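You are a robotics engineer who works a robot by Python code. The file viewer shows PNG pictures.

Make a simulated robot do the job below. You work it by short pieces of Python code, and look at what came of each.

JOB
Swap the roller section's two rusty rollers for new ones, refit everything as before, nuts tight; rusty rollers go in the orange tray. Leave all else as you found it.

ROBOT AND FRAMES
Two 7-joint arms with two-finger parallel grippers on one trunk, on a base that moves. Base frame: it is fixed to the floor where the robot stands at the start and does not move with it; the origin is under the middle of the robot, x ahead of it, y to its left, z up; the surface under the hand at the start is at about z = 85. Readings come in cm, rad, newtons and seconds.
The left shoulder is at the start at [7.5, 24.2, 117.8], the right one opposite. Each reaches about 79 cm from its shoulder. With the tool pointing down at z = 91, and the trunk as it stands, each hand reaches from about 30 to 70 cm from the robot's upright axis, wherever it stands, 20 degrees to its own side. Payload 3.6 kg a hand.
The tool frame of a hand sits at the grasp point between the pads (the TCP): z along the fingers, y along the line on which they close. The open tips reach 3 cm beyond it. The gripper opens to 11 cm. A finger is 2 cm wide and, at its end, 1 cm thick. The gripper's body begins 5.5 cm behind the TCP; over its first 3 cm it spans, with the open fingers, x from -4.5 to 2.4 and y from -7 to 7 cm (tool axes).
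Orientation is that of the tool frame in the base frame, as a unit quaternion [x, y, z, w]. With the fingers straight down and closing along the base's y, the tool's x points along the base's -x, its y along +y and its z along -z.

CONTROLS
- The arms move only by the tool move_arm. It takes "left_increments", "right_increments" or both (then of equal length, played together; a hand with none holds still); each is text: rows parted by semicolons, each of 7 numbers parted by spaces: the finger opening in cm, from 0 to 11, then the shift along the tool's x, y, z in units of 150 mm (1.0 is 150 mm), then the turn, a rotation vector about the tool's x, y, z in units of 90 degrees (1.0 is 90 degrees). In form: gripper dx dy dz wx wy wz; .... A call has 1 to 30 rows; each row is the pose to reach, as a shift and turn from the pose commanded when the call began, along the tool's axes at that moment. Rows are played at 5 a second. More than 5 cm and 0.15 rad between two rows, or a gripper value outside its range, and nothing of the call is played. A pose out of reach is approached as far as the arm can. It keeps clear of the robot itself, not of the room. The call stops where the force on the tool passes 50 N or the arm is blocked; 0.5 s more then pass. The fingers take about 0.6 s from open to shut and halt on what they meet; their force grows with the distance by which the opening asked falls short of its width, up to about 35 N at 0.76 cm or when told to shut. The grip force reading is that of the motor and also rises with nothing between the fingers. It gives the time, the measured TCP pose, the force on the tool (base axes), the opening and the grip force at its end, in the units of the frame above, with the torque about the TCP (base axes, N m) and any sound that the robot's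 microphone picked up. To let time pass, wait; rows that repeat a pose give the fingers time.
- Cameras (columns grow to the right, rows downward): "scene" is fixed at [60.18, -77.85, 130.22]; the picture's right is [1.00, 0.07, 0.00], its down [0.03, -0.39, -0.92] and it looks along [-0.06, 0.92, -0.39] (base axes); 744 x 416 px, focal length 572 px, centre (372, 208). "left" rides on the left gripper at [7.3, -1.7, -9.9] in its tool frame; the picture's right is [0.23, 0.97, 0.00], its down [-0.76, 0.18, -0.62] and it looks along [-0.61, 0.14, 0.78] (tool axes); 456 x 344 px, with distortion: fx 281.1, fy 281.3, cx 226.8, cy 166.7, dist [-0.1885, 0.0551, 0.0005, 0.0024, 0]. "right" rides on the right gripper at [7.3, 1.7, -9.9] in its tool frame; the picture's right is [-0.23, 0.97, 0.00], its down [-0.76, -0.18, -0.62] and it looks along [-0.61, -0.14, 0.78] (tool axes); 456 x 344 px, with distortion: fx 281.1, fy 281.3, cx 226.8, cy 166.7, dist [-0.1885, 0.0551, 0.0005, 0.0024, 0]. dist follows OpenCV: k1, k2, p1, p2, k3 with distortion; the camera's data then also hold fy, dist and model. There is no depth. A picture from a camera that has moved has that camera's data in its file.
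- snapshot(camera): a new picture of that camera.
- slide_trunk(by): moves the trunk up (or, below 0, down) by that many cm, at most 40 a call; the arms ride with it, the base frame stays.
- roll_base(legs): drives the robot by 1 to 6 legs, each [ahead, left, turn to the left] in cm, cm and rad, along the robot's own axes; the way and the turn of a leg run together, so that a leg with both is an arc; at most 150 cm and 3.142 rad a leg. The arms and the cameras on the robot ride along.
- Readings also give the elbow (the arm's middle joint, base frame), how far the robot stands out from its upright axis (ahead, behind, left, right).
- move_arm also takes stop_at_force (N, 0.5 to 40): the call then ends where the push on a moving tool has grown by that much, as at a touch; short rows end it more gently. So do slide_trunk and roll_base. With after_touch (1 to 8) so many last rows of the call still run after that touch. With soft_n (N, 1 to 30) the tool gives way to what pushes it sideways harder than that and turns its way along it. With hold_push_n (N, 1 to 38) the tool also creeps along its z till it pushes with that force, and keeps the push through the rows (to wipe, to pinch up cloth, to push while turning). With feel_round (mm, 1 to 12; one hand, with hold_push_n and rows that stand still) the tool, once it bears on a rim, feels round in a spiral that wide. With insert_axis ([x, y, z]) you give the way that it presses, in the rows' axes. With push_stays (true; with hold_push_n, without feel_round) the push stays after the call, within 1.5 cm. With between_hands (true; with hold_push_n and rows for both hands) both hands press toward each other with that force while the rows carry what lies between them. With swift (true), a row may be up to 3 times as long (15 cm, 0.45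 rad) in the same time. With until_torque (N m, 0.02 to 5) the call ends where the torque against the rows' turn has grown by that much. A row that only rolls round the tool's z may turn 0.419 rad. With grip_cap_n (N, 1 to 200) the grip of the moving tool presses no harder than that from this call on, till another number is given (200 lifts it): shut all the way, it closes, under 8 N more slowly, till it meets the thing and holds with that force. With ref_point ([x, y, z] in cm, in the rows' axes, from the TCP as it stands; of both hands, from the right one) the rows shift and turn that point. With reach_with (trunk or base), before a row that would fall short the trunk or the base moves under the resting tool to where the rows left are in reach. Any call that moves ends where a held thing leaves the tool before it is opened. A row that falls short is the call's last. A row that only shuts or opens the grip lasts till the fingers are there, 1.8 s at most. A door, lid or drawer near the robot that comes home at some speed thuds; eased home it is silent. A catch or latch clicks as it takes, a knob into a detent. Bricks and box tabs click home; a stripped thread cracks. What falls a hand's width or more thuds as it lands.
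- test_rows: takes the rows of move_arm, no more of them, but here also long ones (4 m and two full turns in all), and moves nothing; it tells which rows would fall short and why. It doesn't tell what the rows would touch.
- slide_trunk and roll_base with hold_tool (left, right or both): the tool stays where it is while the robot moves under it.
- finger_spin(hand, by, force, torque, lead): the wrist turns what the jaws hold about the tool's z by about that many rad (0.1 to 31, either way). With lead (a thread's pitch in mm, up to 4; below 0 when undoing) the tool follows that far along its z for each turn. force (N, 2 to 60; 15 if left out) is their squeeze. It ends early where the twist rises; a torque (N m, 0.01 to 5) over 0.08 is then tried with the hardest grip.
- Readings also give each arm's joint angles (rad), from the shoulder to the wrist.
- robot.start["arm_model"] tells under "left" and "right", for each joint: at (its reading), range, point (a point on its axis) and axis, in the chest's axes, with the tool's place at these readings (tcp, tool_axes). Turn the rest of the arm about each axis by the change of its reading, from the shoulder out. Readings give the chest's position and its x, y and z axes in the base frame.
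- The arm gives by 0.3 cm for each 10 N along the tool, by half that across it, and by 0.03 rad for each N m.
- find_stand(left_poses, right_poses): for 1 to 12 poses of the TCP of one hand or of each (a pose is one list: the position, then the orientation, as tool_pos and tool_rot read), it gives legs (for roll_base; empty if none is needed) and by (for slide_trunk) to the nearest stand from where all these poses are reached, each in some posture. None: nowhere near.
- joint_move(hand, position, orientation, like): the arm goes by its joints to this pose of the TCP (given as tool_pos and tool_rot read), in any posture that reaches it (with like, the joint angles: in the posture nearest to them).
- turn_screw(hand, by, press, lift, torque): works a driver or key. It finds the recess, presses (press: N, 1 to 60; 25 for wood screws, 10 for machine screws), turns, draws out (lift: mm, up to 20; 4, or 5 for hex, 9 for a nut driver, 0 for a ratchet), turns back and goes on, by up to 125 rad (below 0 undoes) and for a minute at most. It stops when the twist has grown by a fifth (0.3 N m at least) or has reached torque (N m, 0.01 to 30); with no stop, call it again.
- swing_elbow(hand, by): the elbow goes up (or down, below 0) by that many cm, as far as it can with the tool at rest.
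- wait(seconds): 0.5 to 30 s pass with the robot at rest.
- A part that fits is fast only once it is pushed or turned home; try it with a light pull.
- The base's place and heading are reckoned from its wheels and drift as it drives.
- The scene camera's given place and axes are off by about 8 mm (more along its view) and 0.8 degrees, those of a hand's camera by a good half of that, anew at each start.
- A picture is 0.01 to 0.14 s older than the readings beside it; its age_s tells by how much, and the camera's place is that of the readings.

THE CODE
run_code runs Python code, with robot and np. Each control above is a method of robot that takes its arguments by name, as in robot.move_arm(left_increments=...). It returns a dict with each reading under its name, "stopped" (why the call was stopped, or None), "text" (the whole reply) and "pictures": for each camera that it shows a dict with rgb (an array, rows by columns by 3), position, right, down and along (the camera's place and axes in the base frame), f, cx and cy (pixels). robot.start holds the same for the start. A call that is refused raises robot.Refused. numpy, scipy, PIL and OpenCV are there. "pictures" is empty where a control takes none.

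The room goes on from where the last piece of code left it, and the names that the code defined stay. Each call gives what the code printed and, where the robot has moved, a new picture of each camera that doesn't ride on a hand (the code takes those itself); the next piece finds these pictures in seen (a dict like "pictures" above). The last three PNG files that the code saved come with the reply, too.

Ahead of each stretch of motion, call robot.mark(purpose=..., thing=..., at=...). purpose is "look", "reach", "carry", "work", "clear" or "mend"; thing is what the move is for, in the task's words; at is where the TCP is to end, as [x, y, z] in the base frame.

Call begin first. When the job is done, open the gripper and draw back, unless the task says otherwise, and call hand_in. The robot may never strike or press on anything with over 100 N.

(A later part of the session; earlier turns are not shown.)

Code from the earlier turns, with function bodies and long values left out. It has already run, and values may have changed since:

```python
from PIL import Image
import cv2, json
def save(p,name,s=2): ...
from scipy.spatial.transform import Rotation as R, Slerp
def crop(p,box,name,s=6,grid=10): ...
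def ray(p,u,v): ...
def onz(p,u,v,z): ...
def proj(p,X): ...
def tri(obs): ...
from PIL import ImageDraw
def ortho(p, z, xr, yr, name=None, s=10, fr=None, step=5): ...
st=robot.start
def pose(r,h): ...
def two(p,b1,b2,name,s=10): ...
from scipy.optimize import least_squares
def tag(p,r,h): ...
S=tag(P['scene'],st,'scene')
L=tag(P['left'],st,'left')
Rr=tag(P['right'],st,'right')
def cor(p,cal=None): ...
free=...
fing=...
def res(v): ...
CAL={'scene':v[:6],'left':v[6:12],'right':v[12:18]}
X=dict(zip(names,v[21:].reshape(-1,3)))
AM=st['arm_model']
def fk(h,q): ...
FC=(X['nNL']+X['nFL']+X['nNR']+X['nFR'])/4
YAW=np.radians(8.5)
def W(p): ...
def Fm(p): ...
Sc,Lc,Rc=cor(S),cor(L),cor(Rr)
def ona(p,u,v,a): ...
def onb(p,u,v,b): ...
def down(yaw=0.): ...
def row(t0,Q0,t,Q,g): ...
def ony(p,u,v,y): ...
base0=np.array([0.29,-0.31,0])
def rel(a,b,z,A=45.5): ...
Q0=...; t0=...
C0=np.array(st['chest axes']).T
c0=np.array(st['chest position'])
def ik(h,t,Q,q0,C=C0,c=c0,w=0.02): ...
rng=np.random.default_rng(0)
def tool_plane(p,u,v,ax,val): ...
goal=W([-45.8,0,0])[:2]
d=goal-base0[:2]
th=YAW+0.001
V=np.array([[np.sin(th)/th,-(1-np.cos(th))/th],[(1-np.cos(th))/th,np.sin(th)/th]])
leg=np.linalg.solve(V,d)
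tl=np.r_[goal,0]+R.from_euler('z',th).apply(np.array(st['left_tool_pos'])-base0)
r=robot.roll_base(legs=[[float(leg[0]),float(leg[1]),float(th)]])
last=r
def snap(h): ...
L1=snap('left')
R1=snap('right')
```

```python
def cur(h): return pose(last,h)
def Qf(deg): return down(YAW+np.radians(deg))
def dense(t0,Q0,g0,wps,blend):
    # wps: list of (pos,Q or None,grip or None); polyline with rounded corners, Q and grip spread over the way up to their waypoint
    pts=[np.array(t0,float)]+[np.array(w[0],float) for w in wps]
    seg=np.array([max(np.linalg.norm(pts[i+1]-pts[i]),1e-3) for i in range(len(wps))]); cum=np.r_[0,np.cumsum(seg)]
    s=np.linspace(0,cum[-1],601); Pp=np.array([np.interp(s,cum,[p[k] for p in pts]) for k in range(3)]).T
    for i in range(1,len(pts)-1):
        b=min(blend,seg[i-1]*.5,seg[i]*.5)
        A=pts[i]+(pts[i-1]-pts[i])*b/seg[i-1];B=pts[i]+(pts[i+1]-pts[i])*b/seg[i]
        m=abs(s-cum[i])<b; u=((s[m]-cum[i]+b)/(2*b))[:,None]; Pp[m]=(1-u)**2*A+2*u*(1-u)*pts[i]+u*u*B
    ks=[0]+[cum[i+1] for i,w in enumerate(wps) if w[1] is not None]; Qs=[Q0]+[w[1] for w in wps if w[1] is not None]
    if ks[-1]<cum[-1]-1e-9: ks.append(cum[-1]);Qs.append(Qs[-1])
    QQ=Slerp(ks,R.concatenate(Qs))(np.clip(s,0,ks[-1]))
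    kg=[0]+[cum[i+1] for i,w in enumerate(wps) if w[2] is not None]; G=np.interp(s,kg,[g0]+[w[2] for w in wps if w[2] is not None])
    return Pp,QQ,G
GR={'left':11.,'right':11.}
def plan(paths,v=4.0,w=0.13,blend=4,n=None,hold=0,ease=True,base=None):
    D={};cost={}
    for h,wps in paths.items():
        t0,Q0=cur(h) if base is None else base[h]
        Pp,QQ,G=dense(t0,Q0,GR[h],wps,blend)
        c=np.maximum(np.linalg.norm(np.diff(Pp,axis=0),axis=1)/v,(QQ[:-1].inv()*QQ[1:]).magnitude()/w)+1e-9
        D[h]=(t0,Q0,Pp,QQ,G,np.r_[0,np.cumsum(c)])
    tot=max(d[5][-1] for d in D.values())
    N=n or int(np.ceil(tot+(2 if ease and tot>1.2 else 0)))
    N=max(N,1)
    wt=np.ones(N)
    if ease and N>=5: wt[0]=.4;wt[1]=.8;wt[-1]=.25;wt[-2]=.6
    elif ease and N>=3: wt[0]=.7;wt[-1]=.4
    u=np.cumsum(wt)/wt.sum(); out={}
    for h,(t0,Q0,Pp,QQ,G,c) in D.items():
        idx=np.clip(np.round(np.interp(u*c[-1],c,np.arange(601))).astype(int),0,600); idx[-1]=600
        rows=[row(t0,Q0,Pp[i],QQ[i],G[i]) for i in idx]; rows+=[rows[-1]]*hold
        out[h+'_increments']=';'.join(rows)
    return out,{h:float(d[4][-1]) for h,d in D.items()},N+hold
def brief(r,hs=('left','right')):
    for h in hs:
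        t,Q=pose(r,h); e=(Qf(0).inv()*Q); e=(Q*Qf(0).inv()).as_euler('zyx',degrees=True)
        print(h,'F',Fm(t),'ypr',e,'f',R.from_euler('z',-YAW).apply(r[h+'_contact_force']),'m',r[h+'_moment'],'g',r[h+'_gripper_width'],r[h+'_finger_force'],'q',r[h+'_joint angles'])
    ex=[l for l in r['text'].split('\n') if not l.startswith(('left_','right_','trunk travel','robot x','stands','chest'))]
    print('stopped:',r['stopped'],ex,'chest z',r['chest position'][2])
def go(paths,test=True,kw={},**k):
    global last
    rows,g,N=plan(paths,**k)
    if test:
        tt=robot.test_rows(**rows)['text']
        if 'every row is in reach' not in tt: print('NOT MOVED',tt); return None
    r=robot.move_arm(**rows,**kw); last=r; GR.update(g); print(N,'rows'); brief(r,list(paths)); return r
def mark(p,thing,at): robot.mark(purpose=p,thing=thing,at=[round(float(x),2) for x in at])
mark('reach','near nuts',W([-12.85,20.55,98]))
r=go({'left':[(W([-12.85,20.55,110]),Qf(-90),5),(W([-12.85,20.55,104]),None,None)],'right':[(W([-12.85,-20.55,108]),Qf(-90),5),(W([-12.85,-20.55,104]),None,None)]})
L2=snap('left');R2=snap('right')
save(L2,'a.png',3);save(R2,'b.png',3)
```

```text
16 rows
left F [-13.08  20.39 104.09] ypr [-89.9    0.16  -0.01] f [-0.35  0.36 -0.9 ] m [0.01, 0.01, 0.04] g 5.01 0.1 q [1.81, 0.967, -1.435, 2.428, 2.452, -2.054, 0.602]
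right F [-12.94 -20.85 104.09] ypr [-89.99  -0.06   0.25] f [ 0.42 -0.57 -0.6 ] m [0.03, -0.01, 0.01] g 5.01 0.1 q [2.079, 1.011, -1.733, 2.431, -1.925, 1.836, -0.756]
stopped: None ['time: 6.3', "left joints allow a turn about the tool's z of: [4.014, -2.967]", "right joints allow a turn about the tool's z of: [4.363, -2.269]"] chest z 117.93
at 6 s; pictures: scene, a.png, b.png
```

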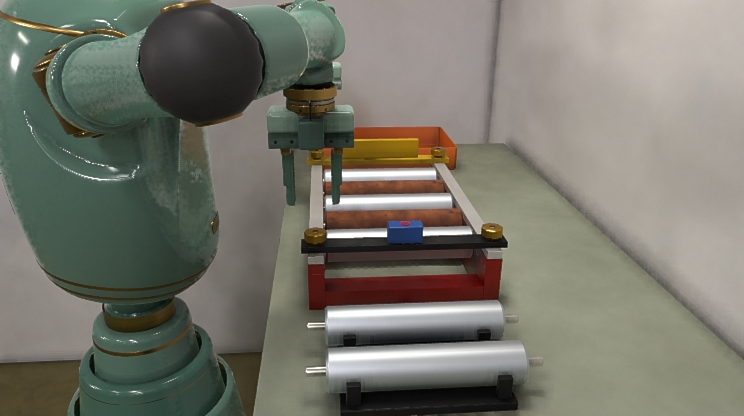

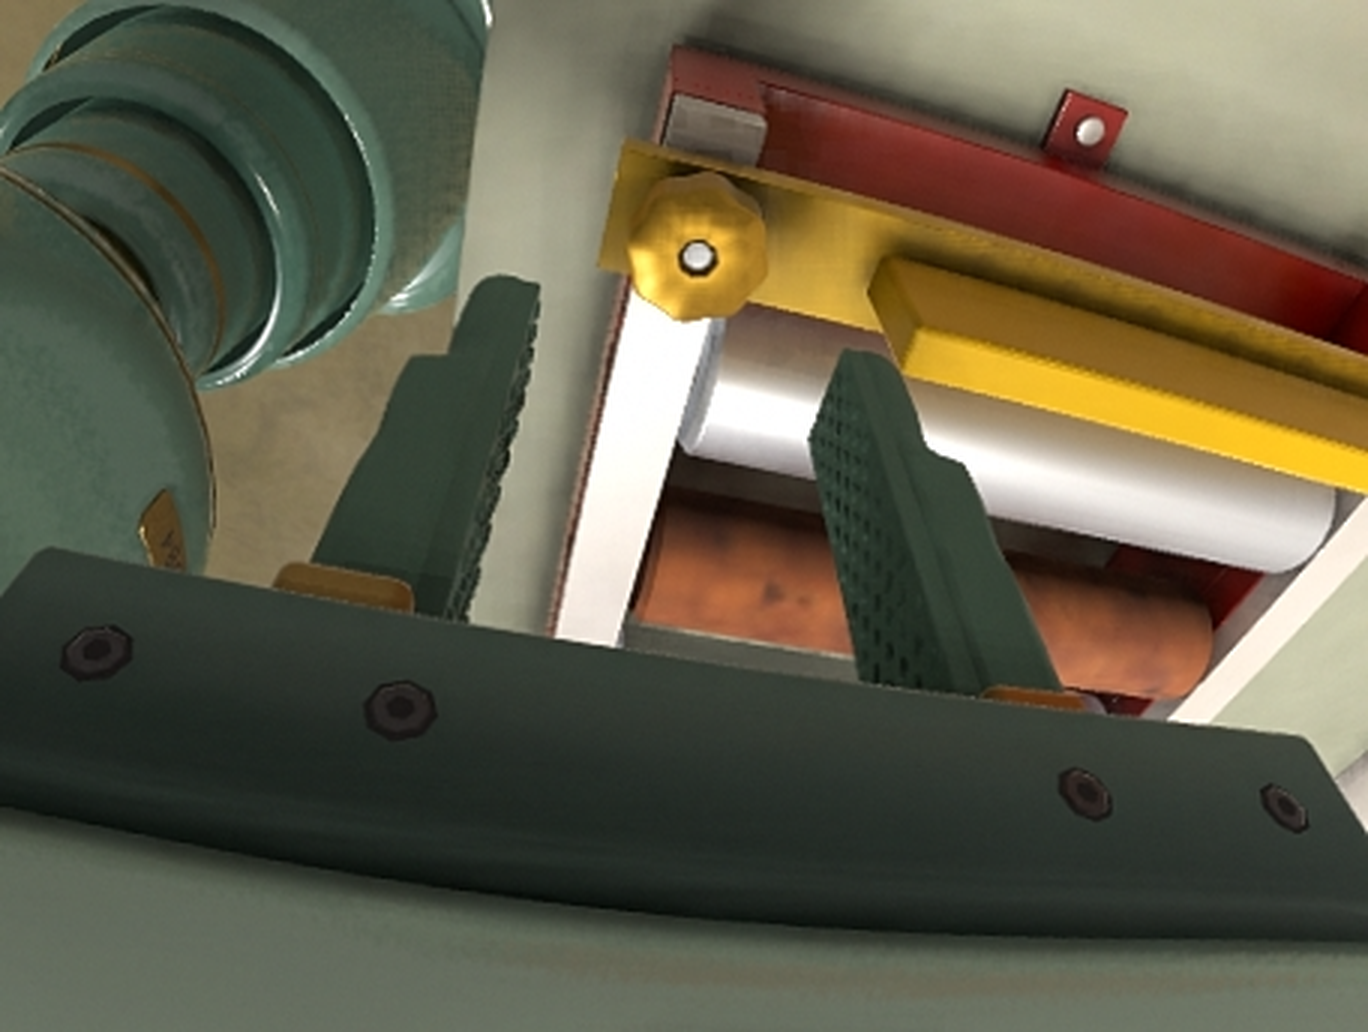

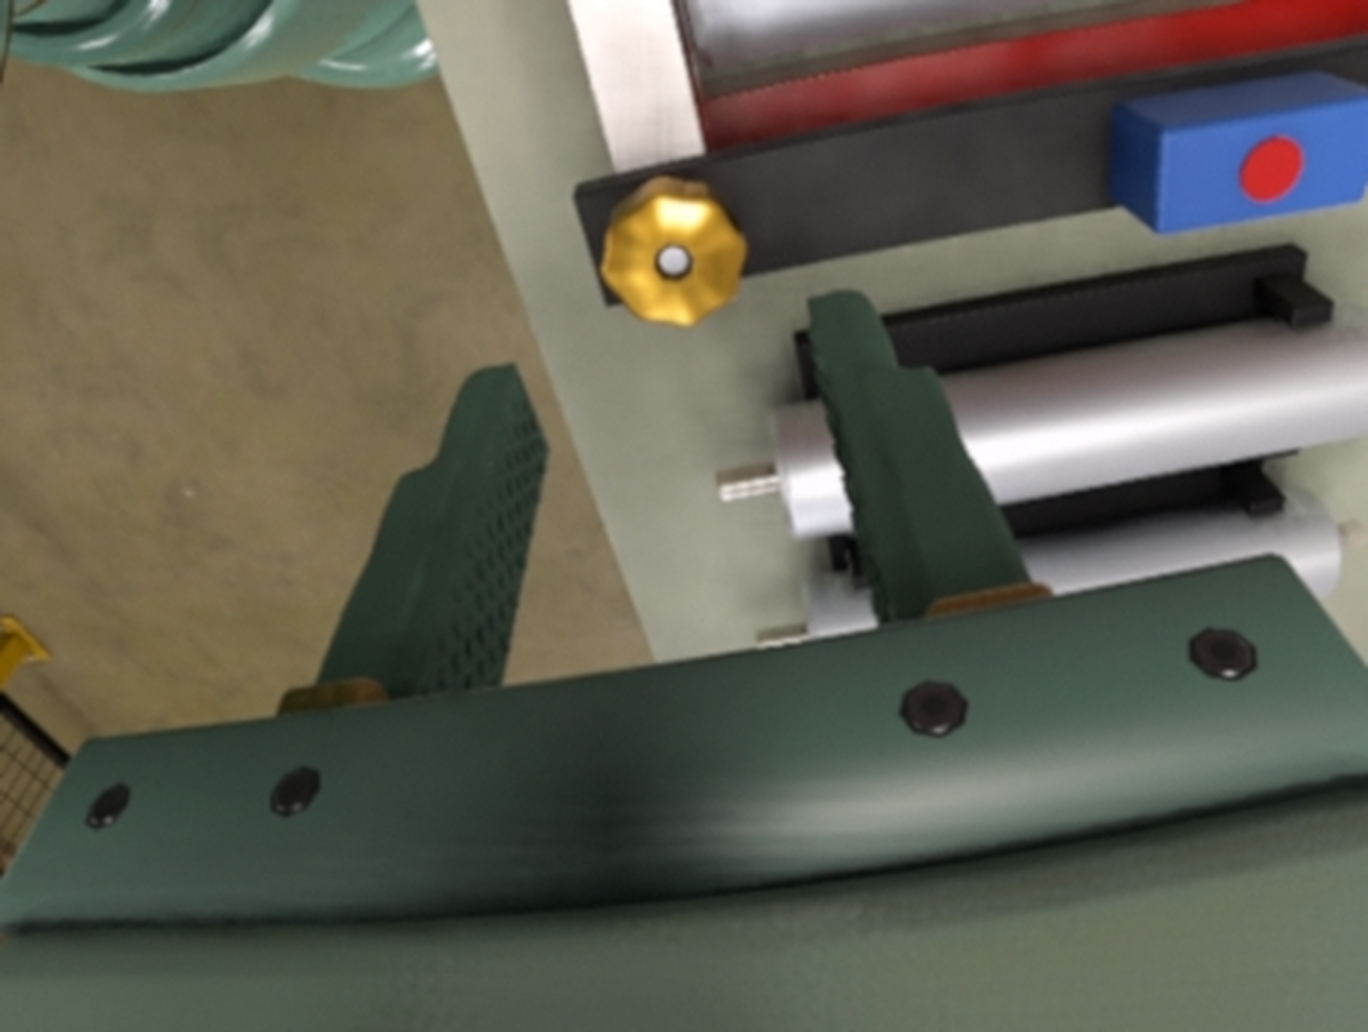

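```python
def montage(items,name,r=12,s=12,cols=5):
    n=len(items); wd=(2*r+1)*s; im=Image.new('RGB',(min(n,cols)*(wd+4),((n-1)//cols+1)*(wd+4))); 
    for k,(lab,p,u,v) in enumerate(items):
        x0,y0=int(round(u))-r,int(round(v))-r
        c=Image.fromarray(p['rgb']).crop((x0,y0,x0+2*r+1,y0+2*r+1)).resize((wd,wd),Image.BICUBIC); d=ImageDraw.Draw(c)
        U,V=(u-x0+.5)*s,(v-y0+.5)*s
        for dx,dy in((1,0),(-1,0),(0,1),(0,-1)): d.line([(U+dx*3,V+dy*3),(U+dx*s,V+dy*s)],fill=(0,255,255))
        for i in range(-r,r+1,2):
            d.line([(U+i*s,wd-5),(U+i*s,wd)],fill=(0,255,255)); d.line([(0,V+i*s),(5,V+i*s)],fill=(0,255,255))
        d.text((8,2),'%s %.1f %.1f'%(lab,u,v),fill=(255,0,255)); im.paste(c,((k%cols)*(wd+4),(k//cols)*(wd+4)))
    im.save(name)
it=[('L1 nFL',L1,122.3,129.7),('L1 boltL',L1,172.3,23),('R1 nNR',R1,54,22.5),('R1 nFR',R1,152.5,209.7),('R1 nFL',R1,450,156.3),
('L2 nNL',L2,232.3,85.3),('L2 boltL',L2,363,43),('R2 nNR',R2,224.3,86.5),('R2 red',R2,423.5,56),('L boltL',L,270,95),
('R boltR',Rr,250,156.5),('R red',Rr,283.3,201.5),('L2 f',L2,179.5,94.3),('L2 f',L2,281,116.5),('L2 f',L2,269.3,146),
('R2 f',R2,171,121),('R2 f',R2,182.5,149),('R2 f',R2,269,99.5),('R2 ax',R2,239.5,162),('R1 ax',R1,4,34)]
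montage(it,'a.png',r=11,s=12)
```

```text
at 6 s; pictures: a.png
```

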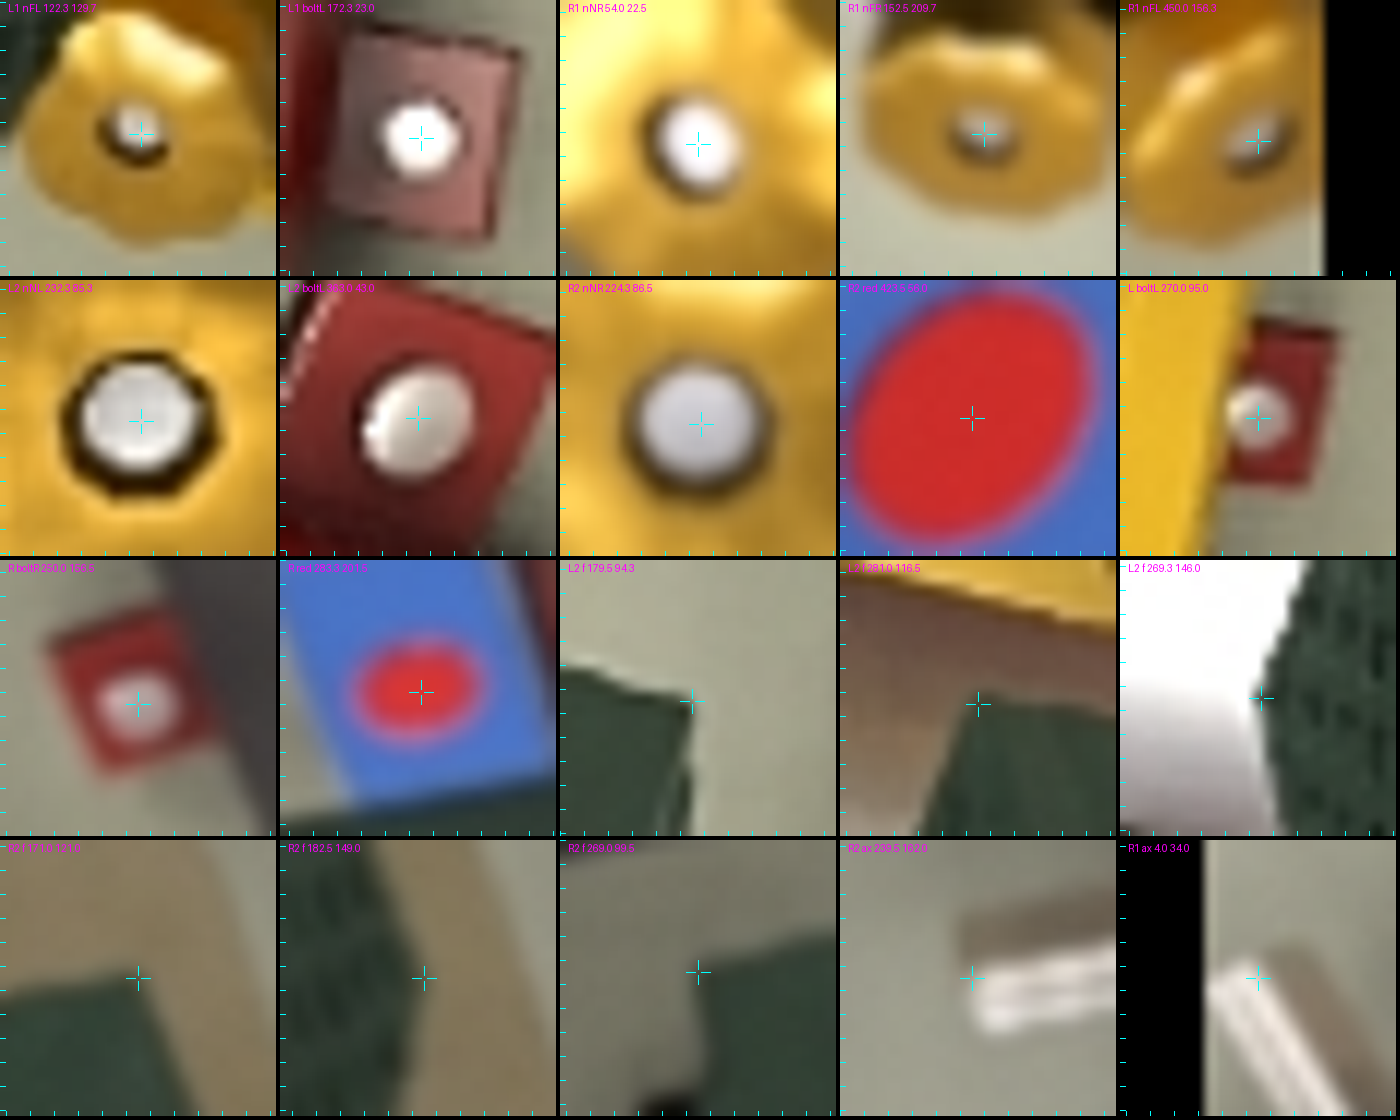

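```python
free['nFL']+=[(L1,121.8,129.8),(R1,450,156.6)]; free['nNR']+=[(R1,53.5,22.6),(R2,224.1,86.9)]; free['nFR']+=[(R1,152.4,210)]; free['nNL']+=[(L2,232.3,85.6)]
free['boltL']=[(L,270,95),(L1,172.2,23),(L2,362.9,43.2)]; free['red']=[(S,404.5,222.8),(Rr,283,201.3),(R2,423.5,55.9)]; free['ax1']+=[(R2,239,161.5),(R1,4.3,33.2)]
FING=[(p,pose(st,h),0,5.5,sx,sy,o,u,w) for p,h,sx,sy,o,u,w in fing]
FING+=[(p,(p['tp'],p['tq']),1,2.505,sx,sy,0,u,w) for p,sx,sy,u,w in [(L2,1,-1,179.7,93.9),(L2,1,1,280.5,115.3),(L2,-1,1,268.5,146),(R2,1,-1,171.3,120.7),(R2,-1,-1,182.7,148.7),(R2,1,1,268.7,98.7)]]
EP=np.zeros(3); PIV=np.array([55.,15,0])
def e0(Xp,ep): return R.from_euler('z',ep[2]).apply(Xp-PIV)+PIV+[ep[0],ep[1],0]   # present frame -> frame of the first pictures
EXTRA=[]
def bundle(verbose=True):
    global CAL,X,EP,FC,YAW,GF
    names=list(free); X0=np.array([X[n] if n in X else tri([(cor(p),u,w) for p,u,w in free[n]])[0] for n in names])
    def parts(v):
        cal={'scene':v[:6],'left':v[6:12],'right':v[12:18]}; g=v[18:21]; ep=v[21:24]; XX=dict(zip(names,v[24:].reshape(-1,3)))
        r=[v[:3]/[.5,.5,.8],v[3:6]/.01,v[6:9]/.3,v[9:12]/.006,v[12:15]/.3,v[15:18]/.006,g/[.05,.1,.1],ep/[.5,.5,.005]]; lab={}; cc={}
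        def C(p):
            if id(p) not in cc: cc[id(p)]=cor(p,cal)
            return cc[id(p)]
        for n in names:
            for k,(p,u,w) in enumerate(free[n]):
                Y=e0(XX[n],ep) if (p['epoch']==0 or p['cam']=='scene') else XX[n]
                e=proj(C(p),Y)-[u,w]; r.append(e/.5); lab[n,k]=e
        for k,(p,(t,Q),epo,hg,sx,sy,o,u,w) in enumerate(FING):
            e=proj(C(p),t+Q.apply([sx*(1+g[0]),sy*(hg+g[1]+o),3+g[2]]))-[u,w]; r.append(e/.6); lab['f',k]=e
        r.append(np.array([XX['nNL'][2]-XX['nFL'][2],XX['nNL'][2]-XX['nNR'][2],XX['nNL'][2]-XX['nFR'][2],XX['yp1'][2]-XX['yp2'][2]])/.05)
        r.append((XX['nNL']-XX['nFL']-XX['nNR']+XX['nFR'])[:2]/.04)
        e1=XX['nFL']-XX['nNL'];e2=XX['nNL']-XX['nNR']; r.append([e1@e2/41/.04,(XX['fb'][2]-85)/.4])
        for f in EXTRA: r.append(np.atleast_1d(f(XX)))
        return np.concatenate(r),lab
    sol=least_squares(lambda v:parts(v)[0],np.r_[CAL['scene'],CAL['left'],CAL['right'],0,0,0,EP,X0.ravel()]); v=sol.x
    CAL={'scene':v[:6],'left':v[6:12],'right':v[12:18]}; EP=v[21:24]; GF=v[18:21]; X=dict(zip(names,v[24:].reshape(-1,3)))
    cov=np.linalg.inv(sol.jac.T@sol.jac); sd=np.sqrt(np.diag(cov))[24:].reshape(-1,3)
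    FC=(X['nNL']+X['nFL']+X['nNR']+X['nFR'])/4; FC[2]=0; e2=X['nNL']-X['nNR']+X['nFL']-X['nFR']; YAW=np.arctan2(-e2[0],e2[1])
    print('cost',sol.cost,{k:(c[:3],np.degrees(c[3:])) for k,c in CAL.items()},GF,'ep',EP[:2],np.degrees(EP[2]),'FC',FC,np.degrees(YAW))
    if verbose:
        for n,s in zip(names,sd): print(n,X[n],Fm(X[n]),s)
    print({k:e for k,e in parts(v)[1].items() if np.linalg.norm(e)>0.9})
bundle()
def Fat(c): return lambda p: W(p)
im1=ortho(cor(L2),96.5,(-15.85,-9.85),(17.55,23.55),None,110,fr=W,step=1); im2=ortho(cor(R2),96.5,(-15.85,-9.85),(-23.55,-17.55),None,110,fr=W,step=1)
def side(ims,name):
    im=Image.new('RGB',(sum(i.width+6 for i in ims),max(i.height for i in ims))); x=0
    for i in ims: im.paste(i,(x,0)); x+=i.width+6
    im.save(name)
side([im1,im2],'a.png')
brief(last)
```

```text
cost 35.924037913202 {'scene': (array([ 0.24,  0.32, -0.5 ]), array([ 0.82,  0.38, -0.45])), 'left': (array([-0.17,  0.1 ,  0.33]), array([-0.21,  0.54,  0.11])), 'right': (array([ 0.06,  0.16, -0.04]), array([0.45, 0.26, 0.25]))} [-0.03  0.09 -0.02] ep [-0.13  0.15] 0.23167286734750875 FC [57.78 17.2   0.  ] 8.28506068454708
nNL [42.06 35.66 96.4 ] [-12.9   20.53  96.4 ] [0.03 0.04 0.11]
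nFL [67.59 39.37 96.4 ] [12.9  20.53 96.4 ] [0.08 0.05 0.11]
nNR [47.98 -4.97 96.41] [-12.9  -20.53  96.41] [0.03 0.04 0.11]
k1 [47.26 -7.47 93.7 ] [-13.97 -22.9   93.7 ] [0.06 0.08 0.13]
k2 [49.39 -7.13 93.66] [-11.81 -22.87  93.66] [0.06 0.08 0.13]
fb [47.15 -7.47 84.99] [-14.07 -22.88  84.99] [0.07 0.09 0.15]
red [60.75 -3.12 97.32] [  0.01 -20.54  97.32] [0.06 0.05 0.12]
ax1 [ 48.64 -17.07  88.64] [-13.98 -32.6   88.64] [0.05 0.09 0.13]
yp1 [46.47 36.27 98.57] [-8.44 20.5  98.57] [0.07 0.08 0.14]
yp2 [63.18 38.75 98.57] [ 8.45 20.54 98.57] [0.11 0.1  0.13]
nFR [73.5  -1.25 96.38] [ 12.9  -20.53  96.38] [0.08 0.06 0.11]
boltL [54.21 41.18 85.78] [-0.08 24.24 85.78] [0.12 0.06 0.28]
{('f', 0): array([ 0.9 , -0.39]), ('f', 1): array([ 1.21, -0.3 ]), ('f', 5): array([ 0.93, -0.15]), ('f', 15): array([-1.76,  0.02]), ('f', 18): array([-0.95, -0.23]), ('f', 19): array([-0.56,  1.58])}
left F [-13.33  20.43 104.09] ypr [-89.69   0.16  -0.01] f [-0.35  0.35 -0.9 ] m [0.01, 0.01, 0.04] g 5.01 0.1 q [1.81, 0.967, -1.435, 2.428, 2.452, -2.054, 0.602]
right F [-13.04 -20.81 104.09] ypr [-89.77  -0.06   0.25] f [ 0.42 -0.57 -0.6 ] m [0.03, -0.01, 0.01] g 5.01 0.1 q [2.079, 1.011, -1.733, 2.431, -1.925, 1.836, -0.756]
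stopped: None ['time: 6.3', "left joints allow a turn about the tool's z of: [4.014, -2.967]", "right joints allow a turn about the tool's z of: [4.363, -2.269]"] chest z 117.93
at 6 s; pictures: a.png
```

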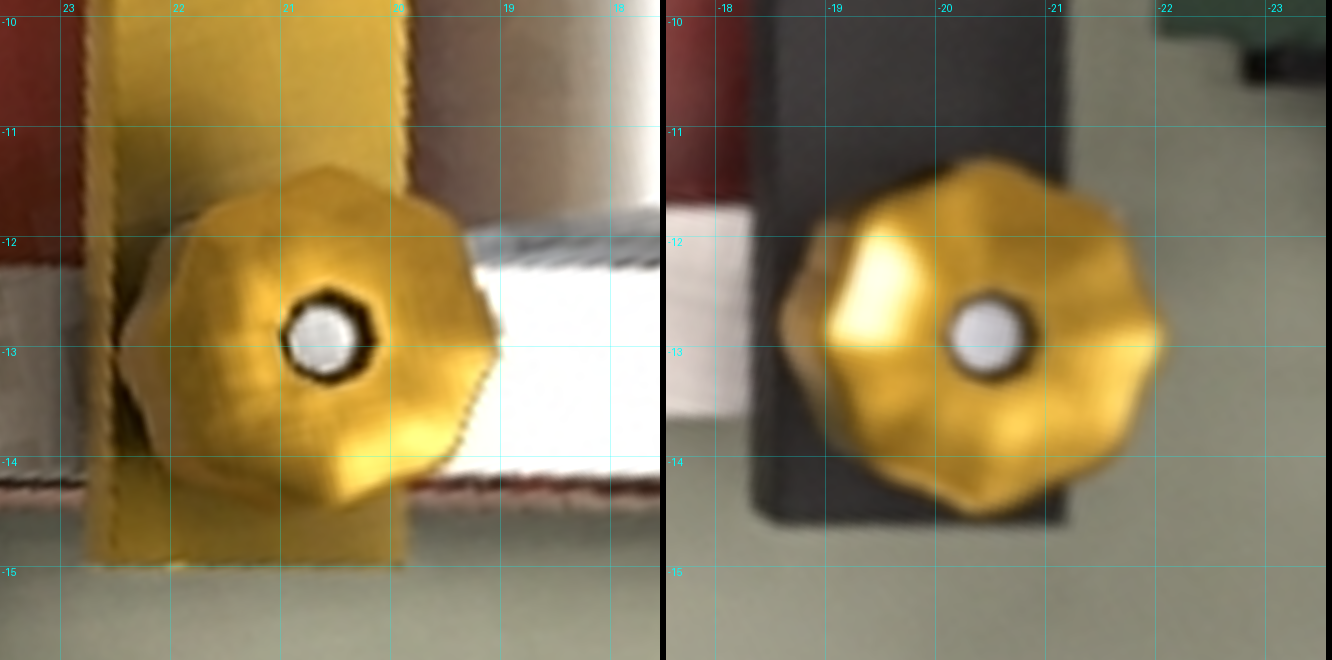

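```python
A_,B_=12.9,20.53
r=go({'left':[(W([-A_,B_,100.5]),Qf(-112.5),4.0),(W([-A_,B_,98.05]),None,None)],'right':[(W([-A_,-B_,100.5]),Qf(-112.5),4.0),(W([-A_,-B_,98.05]),None,None)]},v=2)
L3=snap('left');R3=snap('right')
def show(p,pts,box=None,s=4):
    x0,y0,x1,y1=box or (0,0,p['rgb'].shape[1],p['rgb'].shape[0])
    im=Image.fromarray(p['rgb']).crop((x0,y0,x1,y1)).resize(((x1-x0)*s,(y1-y0)*s),Image.BICUBIC); d=ImageDraw.Draw(im)
    for x in range((x0//10+1)*10,x1,10):
        Xx=(x-x0+0.5)*s; d.line([(Xx,0),(Xx,7)],fill=(0,255,255))
        if x%20==0: d.text((Xx-8,8),str(x),fill=(0,255,255))
    for y in range((y0//10+1)*10,y1,10):
        Y=(y-y0+0.5)*s; d.line([(0,Y),(7,Y)],fill=(0,255,255)); d.text((9,Y-5),str(y),fill=(0,255,255))
    for Xp in pts:
        Xp=np.array(Xp,float)
        if p['cam']=='scene' or p['epoch']==0: Xp=e0(Xp,EP)
        u,v=proj(cor(p),Xp); U,V=(u-x0+.5)*s,(v-y0+.5)*s
        for dx,dy in((1,0),(-1,0),(0,1),(0,-1)): d.line([(U+dx*2,V+dy*2),(U+dx*7,V+dy*7)],fill=(255,0,255))
    return im
side([show(L3,[X['nNL']],(165,90,305,215),5),show(R3,[X['nNR']],(150,90,290,215),5)],'a.png')
print(proj(cor(L3),X['nNL']),proj(cor(R3),X['nNR']))
```

```text
7 rows
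left F [-12.66  20.61  98.07] ypr [-112.5    -0.16   -0.02] f [0.45 0.34 1.1 ] m [-0.03, -0.01, -0.01] g 4.01 0.0 q [1.548, 0.977, -1.393, 2.436, 2.213, -2.049, 0.175]
right F [-12.82 -20.4   97.76] ypr [-112.67    0.04   -0.32] f [-0.04  0.41 -0.6 ] m [-0.02, -0.03, 0.01] g 3.98 0.1 q [1.925, 0.983, -1.812, 2.442, -2.091, 1.737, -0.265]
stopped: None ['time: 8.2', "left joints allow a turn about the tool's z of: [3.665, -2.967]", "right joints allow a turn about the tool's z of: [3.84, -2.793]"] chest z 117.8
[225.7  135.32] [226.57 142.76]
at 8 s; pictures: scene, a.png
```

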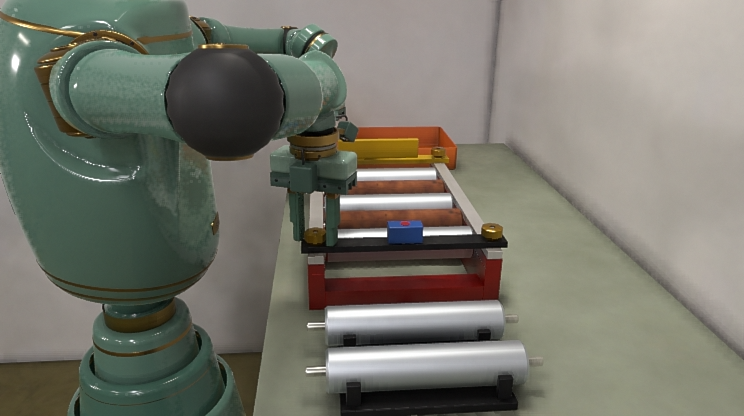

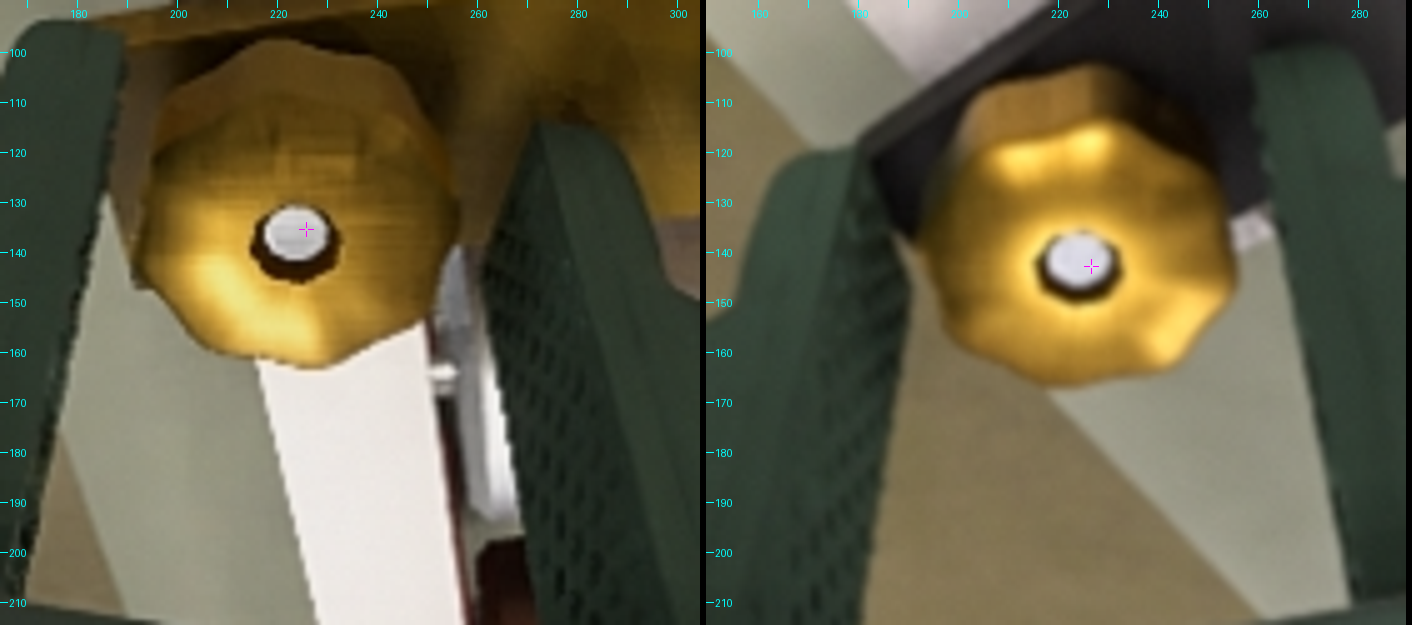

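```python
def hole(p,u,v,r=13,dbg=False):
    # centre of the nut's bore (dark ring + grey stud), from colour
    x0,y0=int(u)-r,int(v)-r; c=p['rgb'][y0:y0+2*r+1,x0:x0+2*r+1].astype(np.float32)
    c=cv2.resize(c,None,fx=4,fy=4,interpolation=cv2.INTER_CUBIC); yel=c[...,0]-c[...,2]
    ring=np.r_[yel[0],yel[-1],yel[:,0],yel[:,-1]]; m=(yel<0.55*np.median(ring)).astype(np.uint8)
    m=cv2.morphologyEx(m,cv2.MORPH_CLOSE,np.ones((5,5),np.uint8))
    cs,_=cv2.findContours(m,cv2.RETR_EXTERNAL,cv2.CHAIN_APPROX_NONE)
    cs=[k for k in cs if len(k)>20]; k=min(cs,key=lambda k:np.linalg.norm(k[:,0].mean(0)-4*r)); (ex,ey),ax,an=cv2.fitEllipse(cv2.convexHull(k))
    return x0+(ex+.5)/4-.5,y0+(ey+.5)/4-.5,ax[0]/4,ax[1]/4
print(hole(L3,223.5,138),hole(R3,224,142.5),hole(L2,232,85.6,10),hole(R2,224,87,10))
free['nNL']+=[(L3,)+hole(L3,223.5,138)[:2]]; free['nNR']+=[(R3,)+hole(R3,224,142.5)[:2]]
bundle()
for p,n in((L3,'nNL'),(R3,'nNR')):
    print(p['tq'].inv().apply(X[n]-p['tp']), tool_plane(p,*free[n][-1][1:],2,p['tp'][2]-X[n][2]))
```

```text
(223.6203670501709, 138.02390480041504, 14.974404335021973, 16.80825424194336) (224.12928676605225, 142.71242809295654, 13.601851463317871, 16.10557746887207) (232.10007286071777, 85.68585872650146, 11.980628967285156, 12.479723930358887) (224.18460941314697, 87.00517654418945, 12.120448112487793, 12.868903160095215)
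cost 47.086432076943275 {'scene': (array([ 0.09,  0.36, -0.15]), array([ 0.9 ,  0.44, -0.47])), 'left': (array([-0.13,  0.08,  0.33]), array([-0.24,  0.42,  0.11])), 'right': (array([ 0.05,  0.16, -0.07]), array([0.46, 0.32, 0.23]))} [-0.02  0.09 -0.01] ep [-0.12  0.09] 0.13938928163620187 FC [57.7  17.24  0.  ] 8.333504958191325
nNL [42.   35.64 96.52] [-12.87  20.49  96.52] [0.02 0.04 0.1 ]
nFL [67.47 39.35 96.52] [12.87 20.47 96.52] [0.07 0.05 0.11]
nNR [47.94 -4.88 96.52] [-12.86 -20.47  96.52] [0.02 0.04 0.1 ]
k1 [47.25 -7.4  93.78] [-13.91 -22.86  93.78] [0.06 0.07 0.13]
k2 [49.38 -7.06 93.74] [-11.75 -22.83  93.74] [0.06 0.08 0.13]
fb [47.14 -7.38 85.1 ] [-14.01 -22.83  85.1 ] [0.07 0.09 0.14]
red [60.69 -3.06 97.42] [  0.02 -20.51  97.42] [0.06 0.05 0.12]
ax1 [ 48.65 -16.97  88.75] [-13.91 -32.54  88.75] [0.05 0.08 0.12]
yp1 [46.42 36.26 98.66] [-8.41 20.46 98.66] [0.07 0.08 0.13]
yp2 [63.07 38.74 98.67] [ 8.43 20.5  98.67] [0.1  0.1  0.13]
nFR [73.4  -1.17 96.49] [ 12.86 -20.49  96.49] [0.07 0.06 0.11]
boltL [54.2  41.15 85.76] [ 0.01 24.17 85.76] [0.12 0.06 0.27]
{('nNL', 2): array([-0.93,  0.84]), ('nNL', 3): array([ 0.7 , -0.77]), ('f', 1): array([ 1.08, -0.19]), ('f', 2): array([0.92, 0.25]), ('f', 3): array([0.91, 0.31]), ('f', 5): array([ 0.97, -0.2 ]), ('f', 6): array([-0.74, -0.6 ]), ('f', 15): array([-1.94,  0.09]), ('f', 18): array([-0.97, -0.23]), ('f', 19): array([-0.62,  1.57])}
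[-0.19 -0.25  1.55] [-0.25 -0.27  1.55]
[-0.06 -0.08  1.24] [-0.04 -0.11  1.24]
at 8 s; pictures: none, as the robot has not moved
```

```python
def trow(g,d=(0,0,0),w=(0,0,0)): return '%.3f '%g+' '.join('%.5f'%x for x in np.r_[np.array(d,float)/15,np.array(w,float)/(np.pi/2)])
def mv(kw={},**rows):
    global last
    r=robot.move_arm(**{h+'_increments':';'.join(v) for h,v in rows.items()},**kw); last=r
    for h,v in rows.items(): GR[h]=float(v[-1].split()[0])
    brief(r,list(rows)); return r
def ft(h):
    t,Q=cur(h); return Q.inv().apply(last[h+'_contact_force']),Q.inv().apply(last[h+'_moment'])
mark('work','near nuts',W([-A_,B_,98.05]))
dl=(-0.24,-0.26,0);dr=(-0.04,-0.11,-0.27)
r=mv(left=[trow(3.6,dl),trow(2.4,dl),trow(2.4,dl),trow(2.4,dl)],right=[trow(3.6,dr),trow(2.4,dr),trow(2.4,dr),trow(2.4,dr)])
print(ft('left'),ft('right'))
L4=snap('left');R4=snap('right')
side([show(L4,[X['nNL']],(165,90,305,215),5),show(R4,[X['nNR']],(150,90,290,215),5)],'a.png')
def nut_in_tool(p,zt,guess=None,r=13):
    g=proj(cor(p),p['tp']+p['tq'].apply([0,0,zt])) if guess is None else guess
    hh=hole(p,g[0],g[1],r); return tool_plane(p,hh[0],hh[1],2,zt),np.round(hh,2)
for p in (L4,R4): print(nut_in_tool(p,p['tp'][2]-96.52))
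```

```text
left F [-12.75  20.62  98.02] ypr [-112.55   -0.16   -0.02] f [2.54 3.57 1.  ] m [-0.05, 0.04, 0.02] g 2.83 17.6 q [1.55, 0.976, -1.396, 2.447, 2.213, -2.049, 0.185]
right F [-12.82 -20.48  98.09] ypr [-112.71   -0.12   -0.34] f [ 2.61 -1.49  0.3 ] m [0.0, -0.06, 0.0] g 2.81 17.7 q [1.929, 0.984, -1.81, 2.447, -2.089, 1.74, -0.265]
stopped: None ['time: 9.3', "left joints allow a turn about the tool's z of: [3.665, -2.967]", "right joints allow a turn about the tool's z of: [3.84, -2.793]"] chest z 117.82
(array([ 4.27,  0.98, -1.  ]), array([ 0.03, -0.06, -0.02])) (array([-0.37,  2.99, -0.29]), array([-0.06,  0.01,  0.  ]))
(array([ 0.05, -0.09,  1.5 ]), array([226.81, 136.86,  14.76,  17.11]))
(array([-0.05, -0.14,  1.57]), array([223.37, 141.32,  13.71,  16.05]))
at 9 s; pictures: scene, a.png
```

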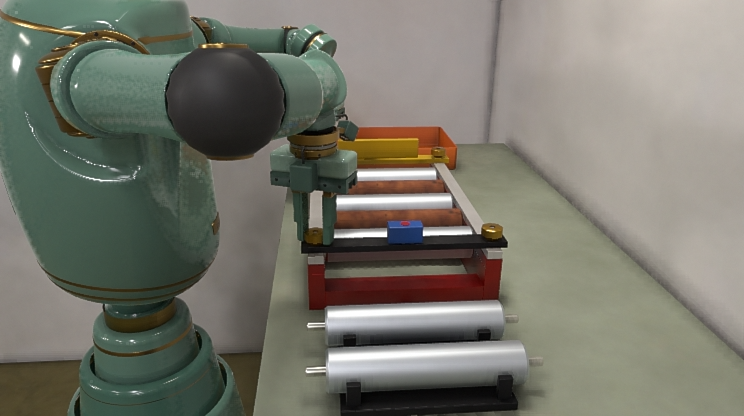

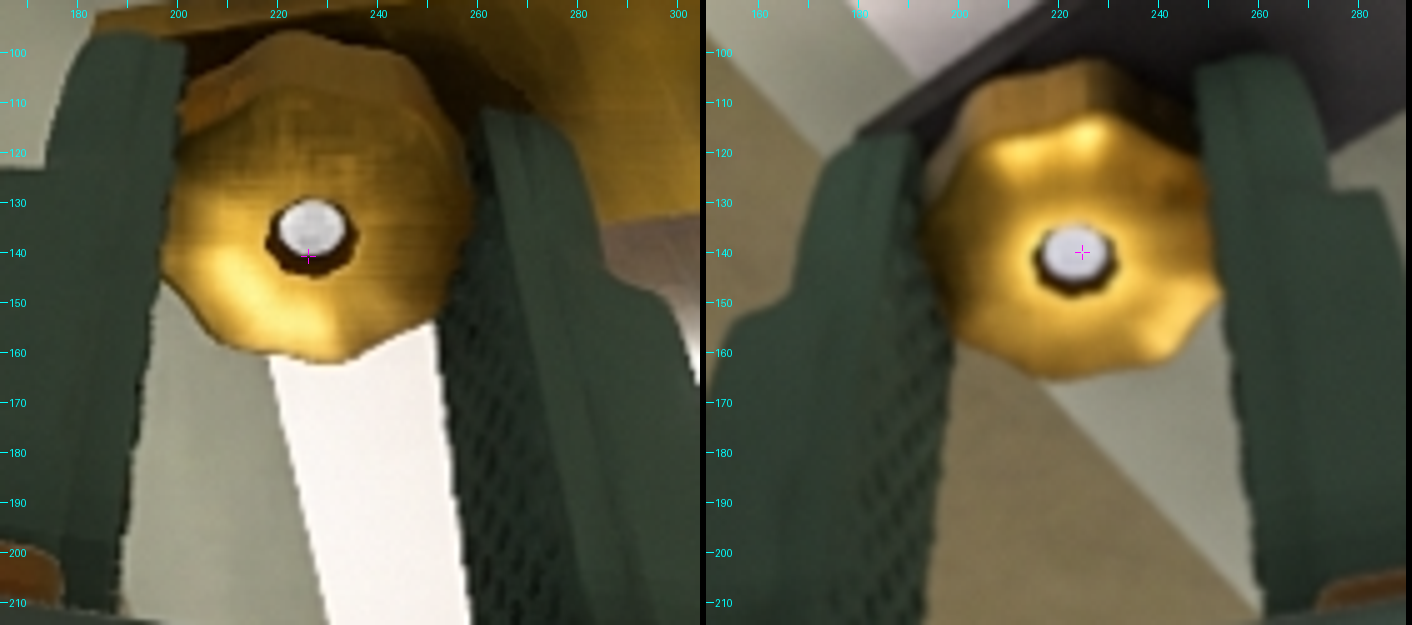

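```python
mark('work','near left nut',W([-A_,B_,98.3]))
r=robot.finger_spin(hand='left',by=-12.57,force=20,torque=1.0,lead=-1.0); last=r; brief(r,['left'])
L5=snap('left'); S5=snap('scene')
side([show(L4,[],(165,90,305,215),5),show(L5,[],(165,90,305,215),5)],'a.png')
print(nut_in_tool(L5,1.5))
```

```text
left F [-12.69  20.5   98.34] ypr [-111.98   -0.8    -0.1 ] f [-0.54  0.48  0.7 ] m [0.01, 0.02, 0.0] g 4.43 0.0 q [1.744, 0.986, -1.595, 2.452, 2.157, -1.885, 0.115]
stopped: None ['time: 65.2', 'fingers rolled: -12.566', 'strokes: 6'] chest z 117.77
(array([ 0.08, -0.11,  1.5 ]), array([226.63, 135.35,  15.11,  16.94]))
at 65 s; pictures: scene, a.png
```

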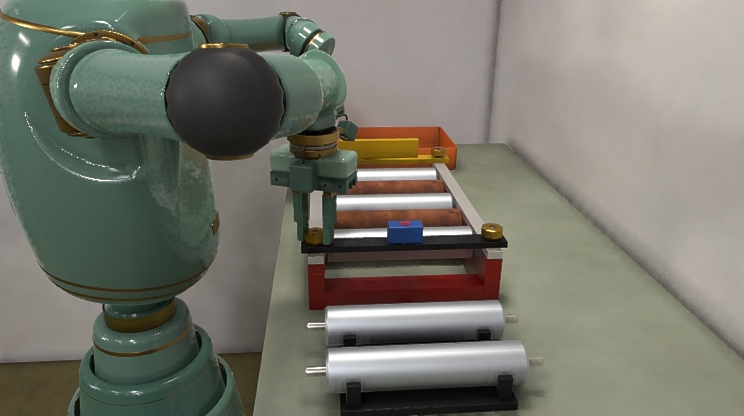

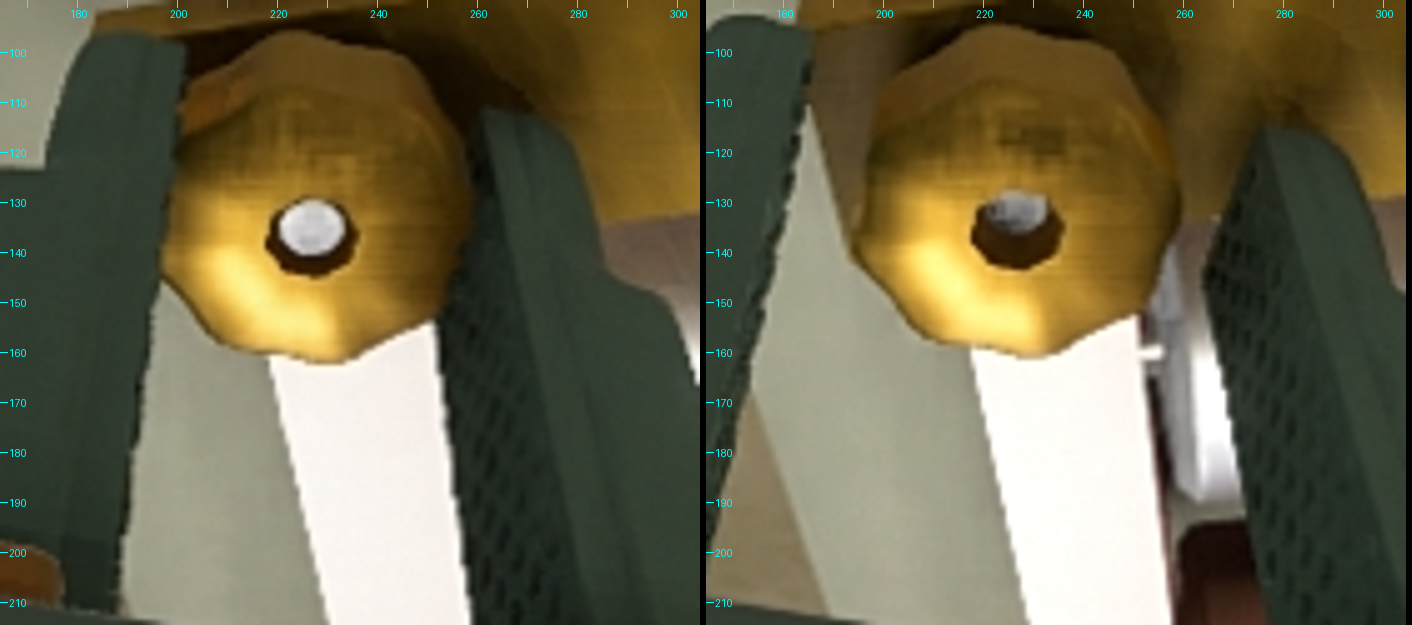

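```python
import time
t_=time.time()
r=robot.finger_spin(hand='left',by=-31,force=15,torque=1.0,lead=-1.25); last=r; brief(r,['left']); print(time.time()-t_)
L6=snap('left'); S6=snap('scene')
side([show(L5,[],(165,90,305,215),5),show(L6,[],(165,90,305,215),5)],'a.png')
print(nut_in_tool(L6,1.5))
```

```text
left F [-12.79  20.47  98.77] ypr [58.67 -0.16  0.38] f [ 0.96 -0.34 -0.8 ] m [-0.01, -0.03, 0.0] g 4.42 0.1 q [2.185, 0.911, -2.061, 2.445, 2.107, -1.538, 2.932]
stopped: None ['time: 138.4', 'fingers rolled: -18.675', 'strokes: 7'] chest z 117.77
163.73074865341187
(array([ 0.25, -0.07,  1.5 ]), array([227.35, 132.69,  14.54,  15.88]))
at 138 s; pictures: scene, a.png
```

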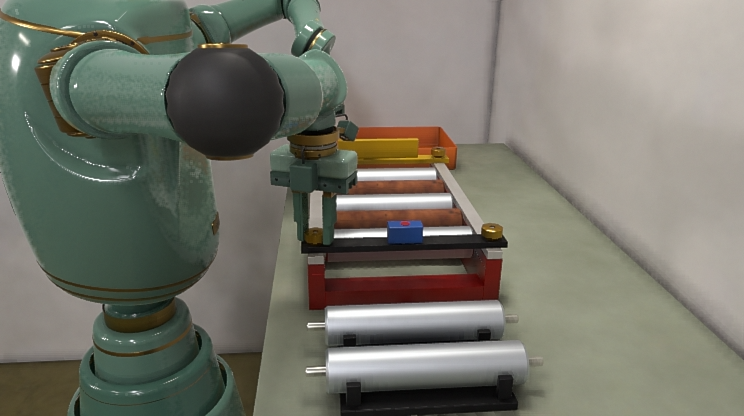

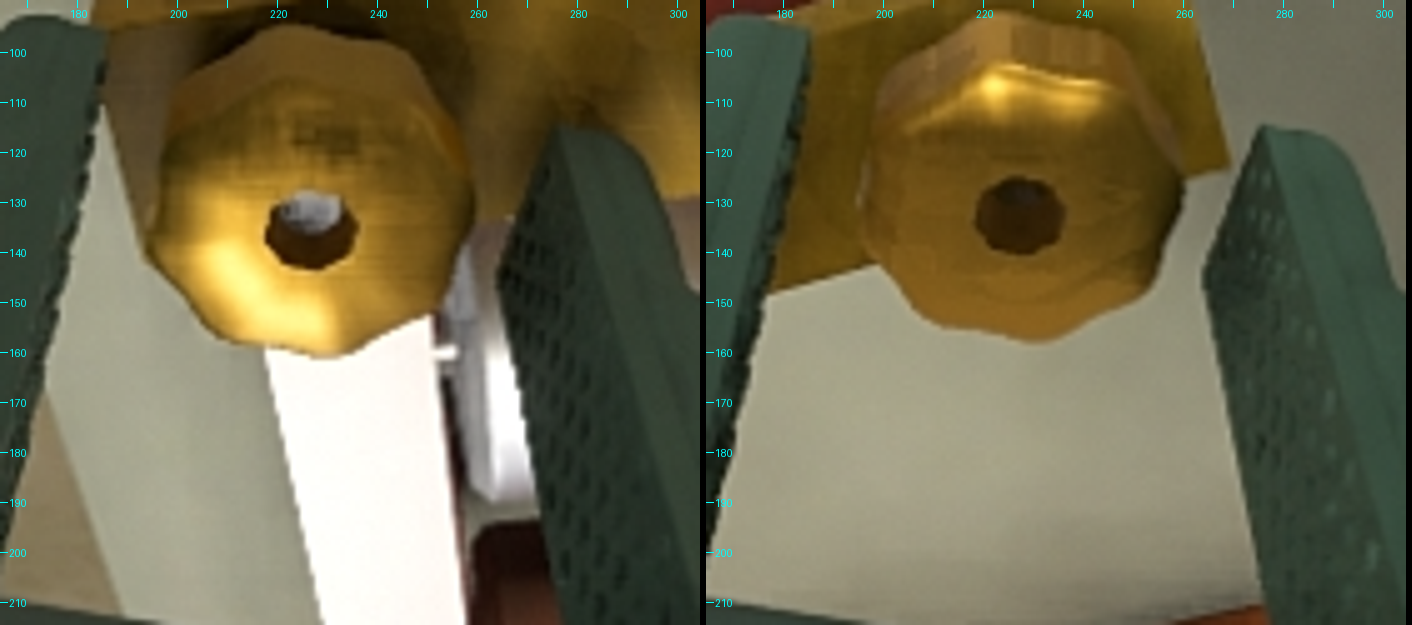

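```python
t_=time.time()
r=robot.finger_spin(hand='left',by=-31,force=15,torque=1.0,lead=-1.25); last=r; print(r['text']); brief(r,['left']); print(time.time()-t_)
L7=snap('left'); S7=snap('scene')
side([show(L6,[],(165,90,305,215),5),show(L7,[],(165,90,305,215),5)],'a.png')
print(nut_in_tool(L7,1.5))
```

```text
time: 167.3
left_tool_pos: [42.16, 35.84, 99.44]
left_tool_rot: [-0.554, 0.833, 0.004, 0.002]
left_contact_force: [0.0, -0.2, -1.1]
left_moment: [0.0, 0.02, 0.03]
left_gripper_width: 2.84
left_finger_force: 12.7
left_joint angles: [2.225, 0.904, -2.077, 2.44, 2.136, -1.531, 2.923]
left_elbow: [31.61, 61.49, 126.54]
right_tool_pos: [47.99, -4.89, 98.09]
right_tool_rot: [0.789, 0.614, -0.002, 0.001]
right_contact_force: [1.9, -0.5, -0.3]
right_moment: [-0.02, -0.08, 0.02]
right_gripper_width: 2.81
right_finger_force: 17.6
right_joint angles: [1.927, 0.983, -1.81, 2.443, -2.089, 1.74, -0.267]
right_elbow: [45.13, -33.27, 120.89]
trunk travel left (down, up): [-29.1, 47.2]
robot x, y, heading: [11.73, 11.08, 0.142]
stands out: [40.3, 30.2, 54.3, 55.3]
chest position: [17.56, 11.63, 117.77]
chest axes: [[0.9776, 0.1409, -0.1562], [-0.1426, 0.9898, 0.0001], [0.1546, 0.0222, 0.9877]]
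fingers rolled: -6.283
strokes: 3
stopped: it has come off its thread and is still held
left F [-12.68  20.66  99.44] ypr [58.92  0.06  0.51] f [-0.03 -0.2  -1.1 ] m [0.0, 0.02, 0.03] g 2.84 12.7 q [2.225, 0.904, -2.077, 2.44, 2.136, -1.531, 2.923]
stopped: it has come off its thread and is still held ['time: 167.3', 'fingers rolled: -6.283', 'strokes: 3', 'stopped: it has come off its thread and is still held'] chest z 117.77
66.9133813381195
Traceback (most recent call last):
  File "code20", line 6, in <module>
    print(nut_in_tool(L7,1.5))
          ~~~~~~~~~~~^^^^^^^^
  File "code17", line 18, in nut_in_tool
    hh=hole(p,g[0],g[1],r); return tool_plane(p,hh[0],hh[1],2,zt),np.round(hh,2)
  File "code16", line 9, in hole
    cs=[k for k in cs if len(k)>20]; k=min(cs,key=lambda k:np.linalg.norm(k[:,0].mean(0)-4*r)); (ex,ey),ax,an=cv2.fitEllipse(cv2.convexHull(k))
                                       ~~~^^^^^^^^^^^^^^^^^^^^^^^^^^^^^^^^^^^^^^^^^^^^^^^^^^^^
ValueError: min() iterable argument is empty
at 167 s; pictures: scene, a.png
```

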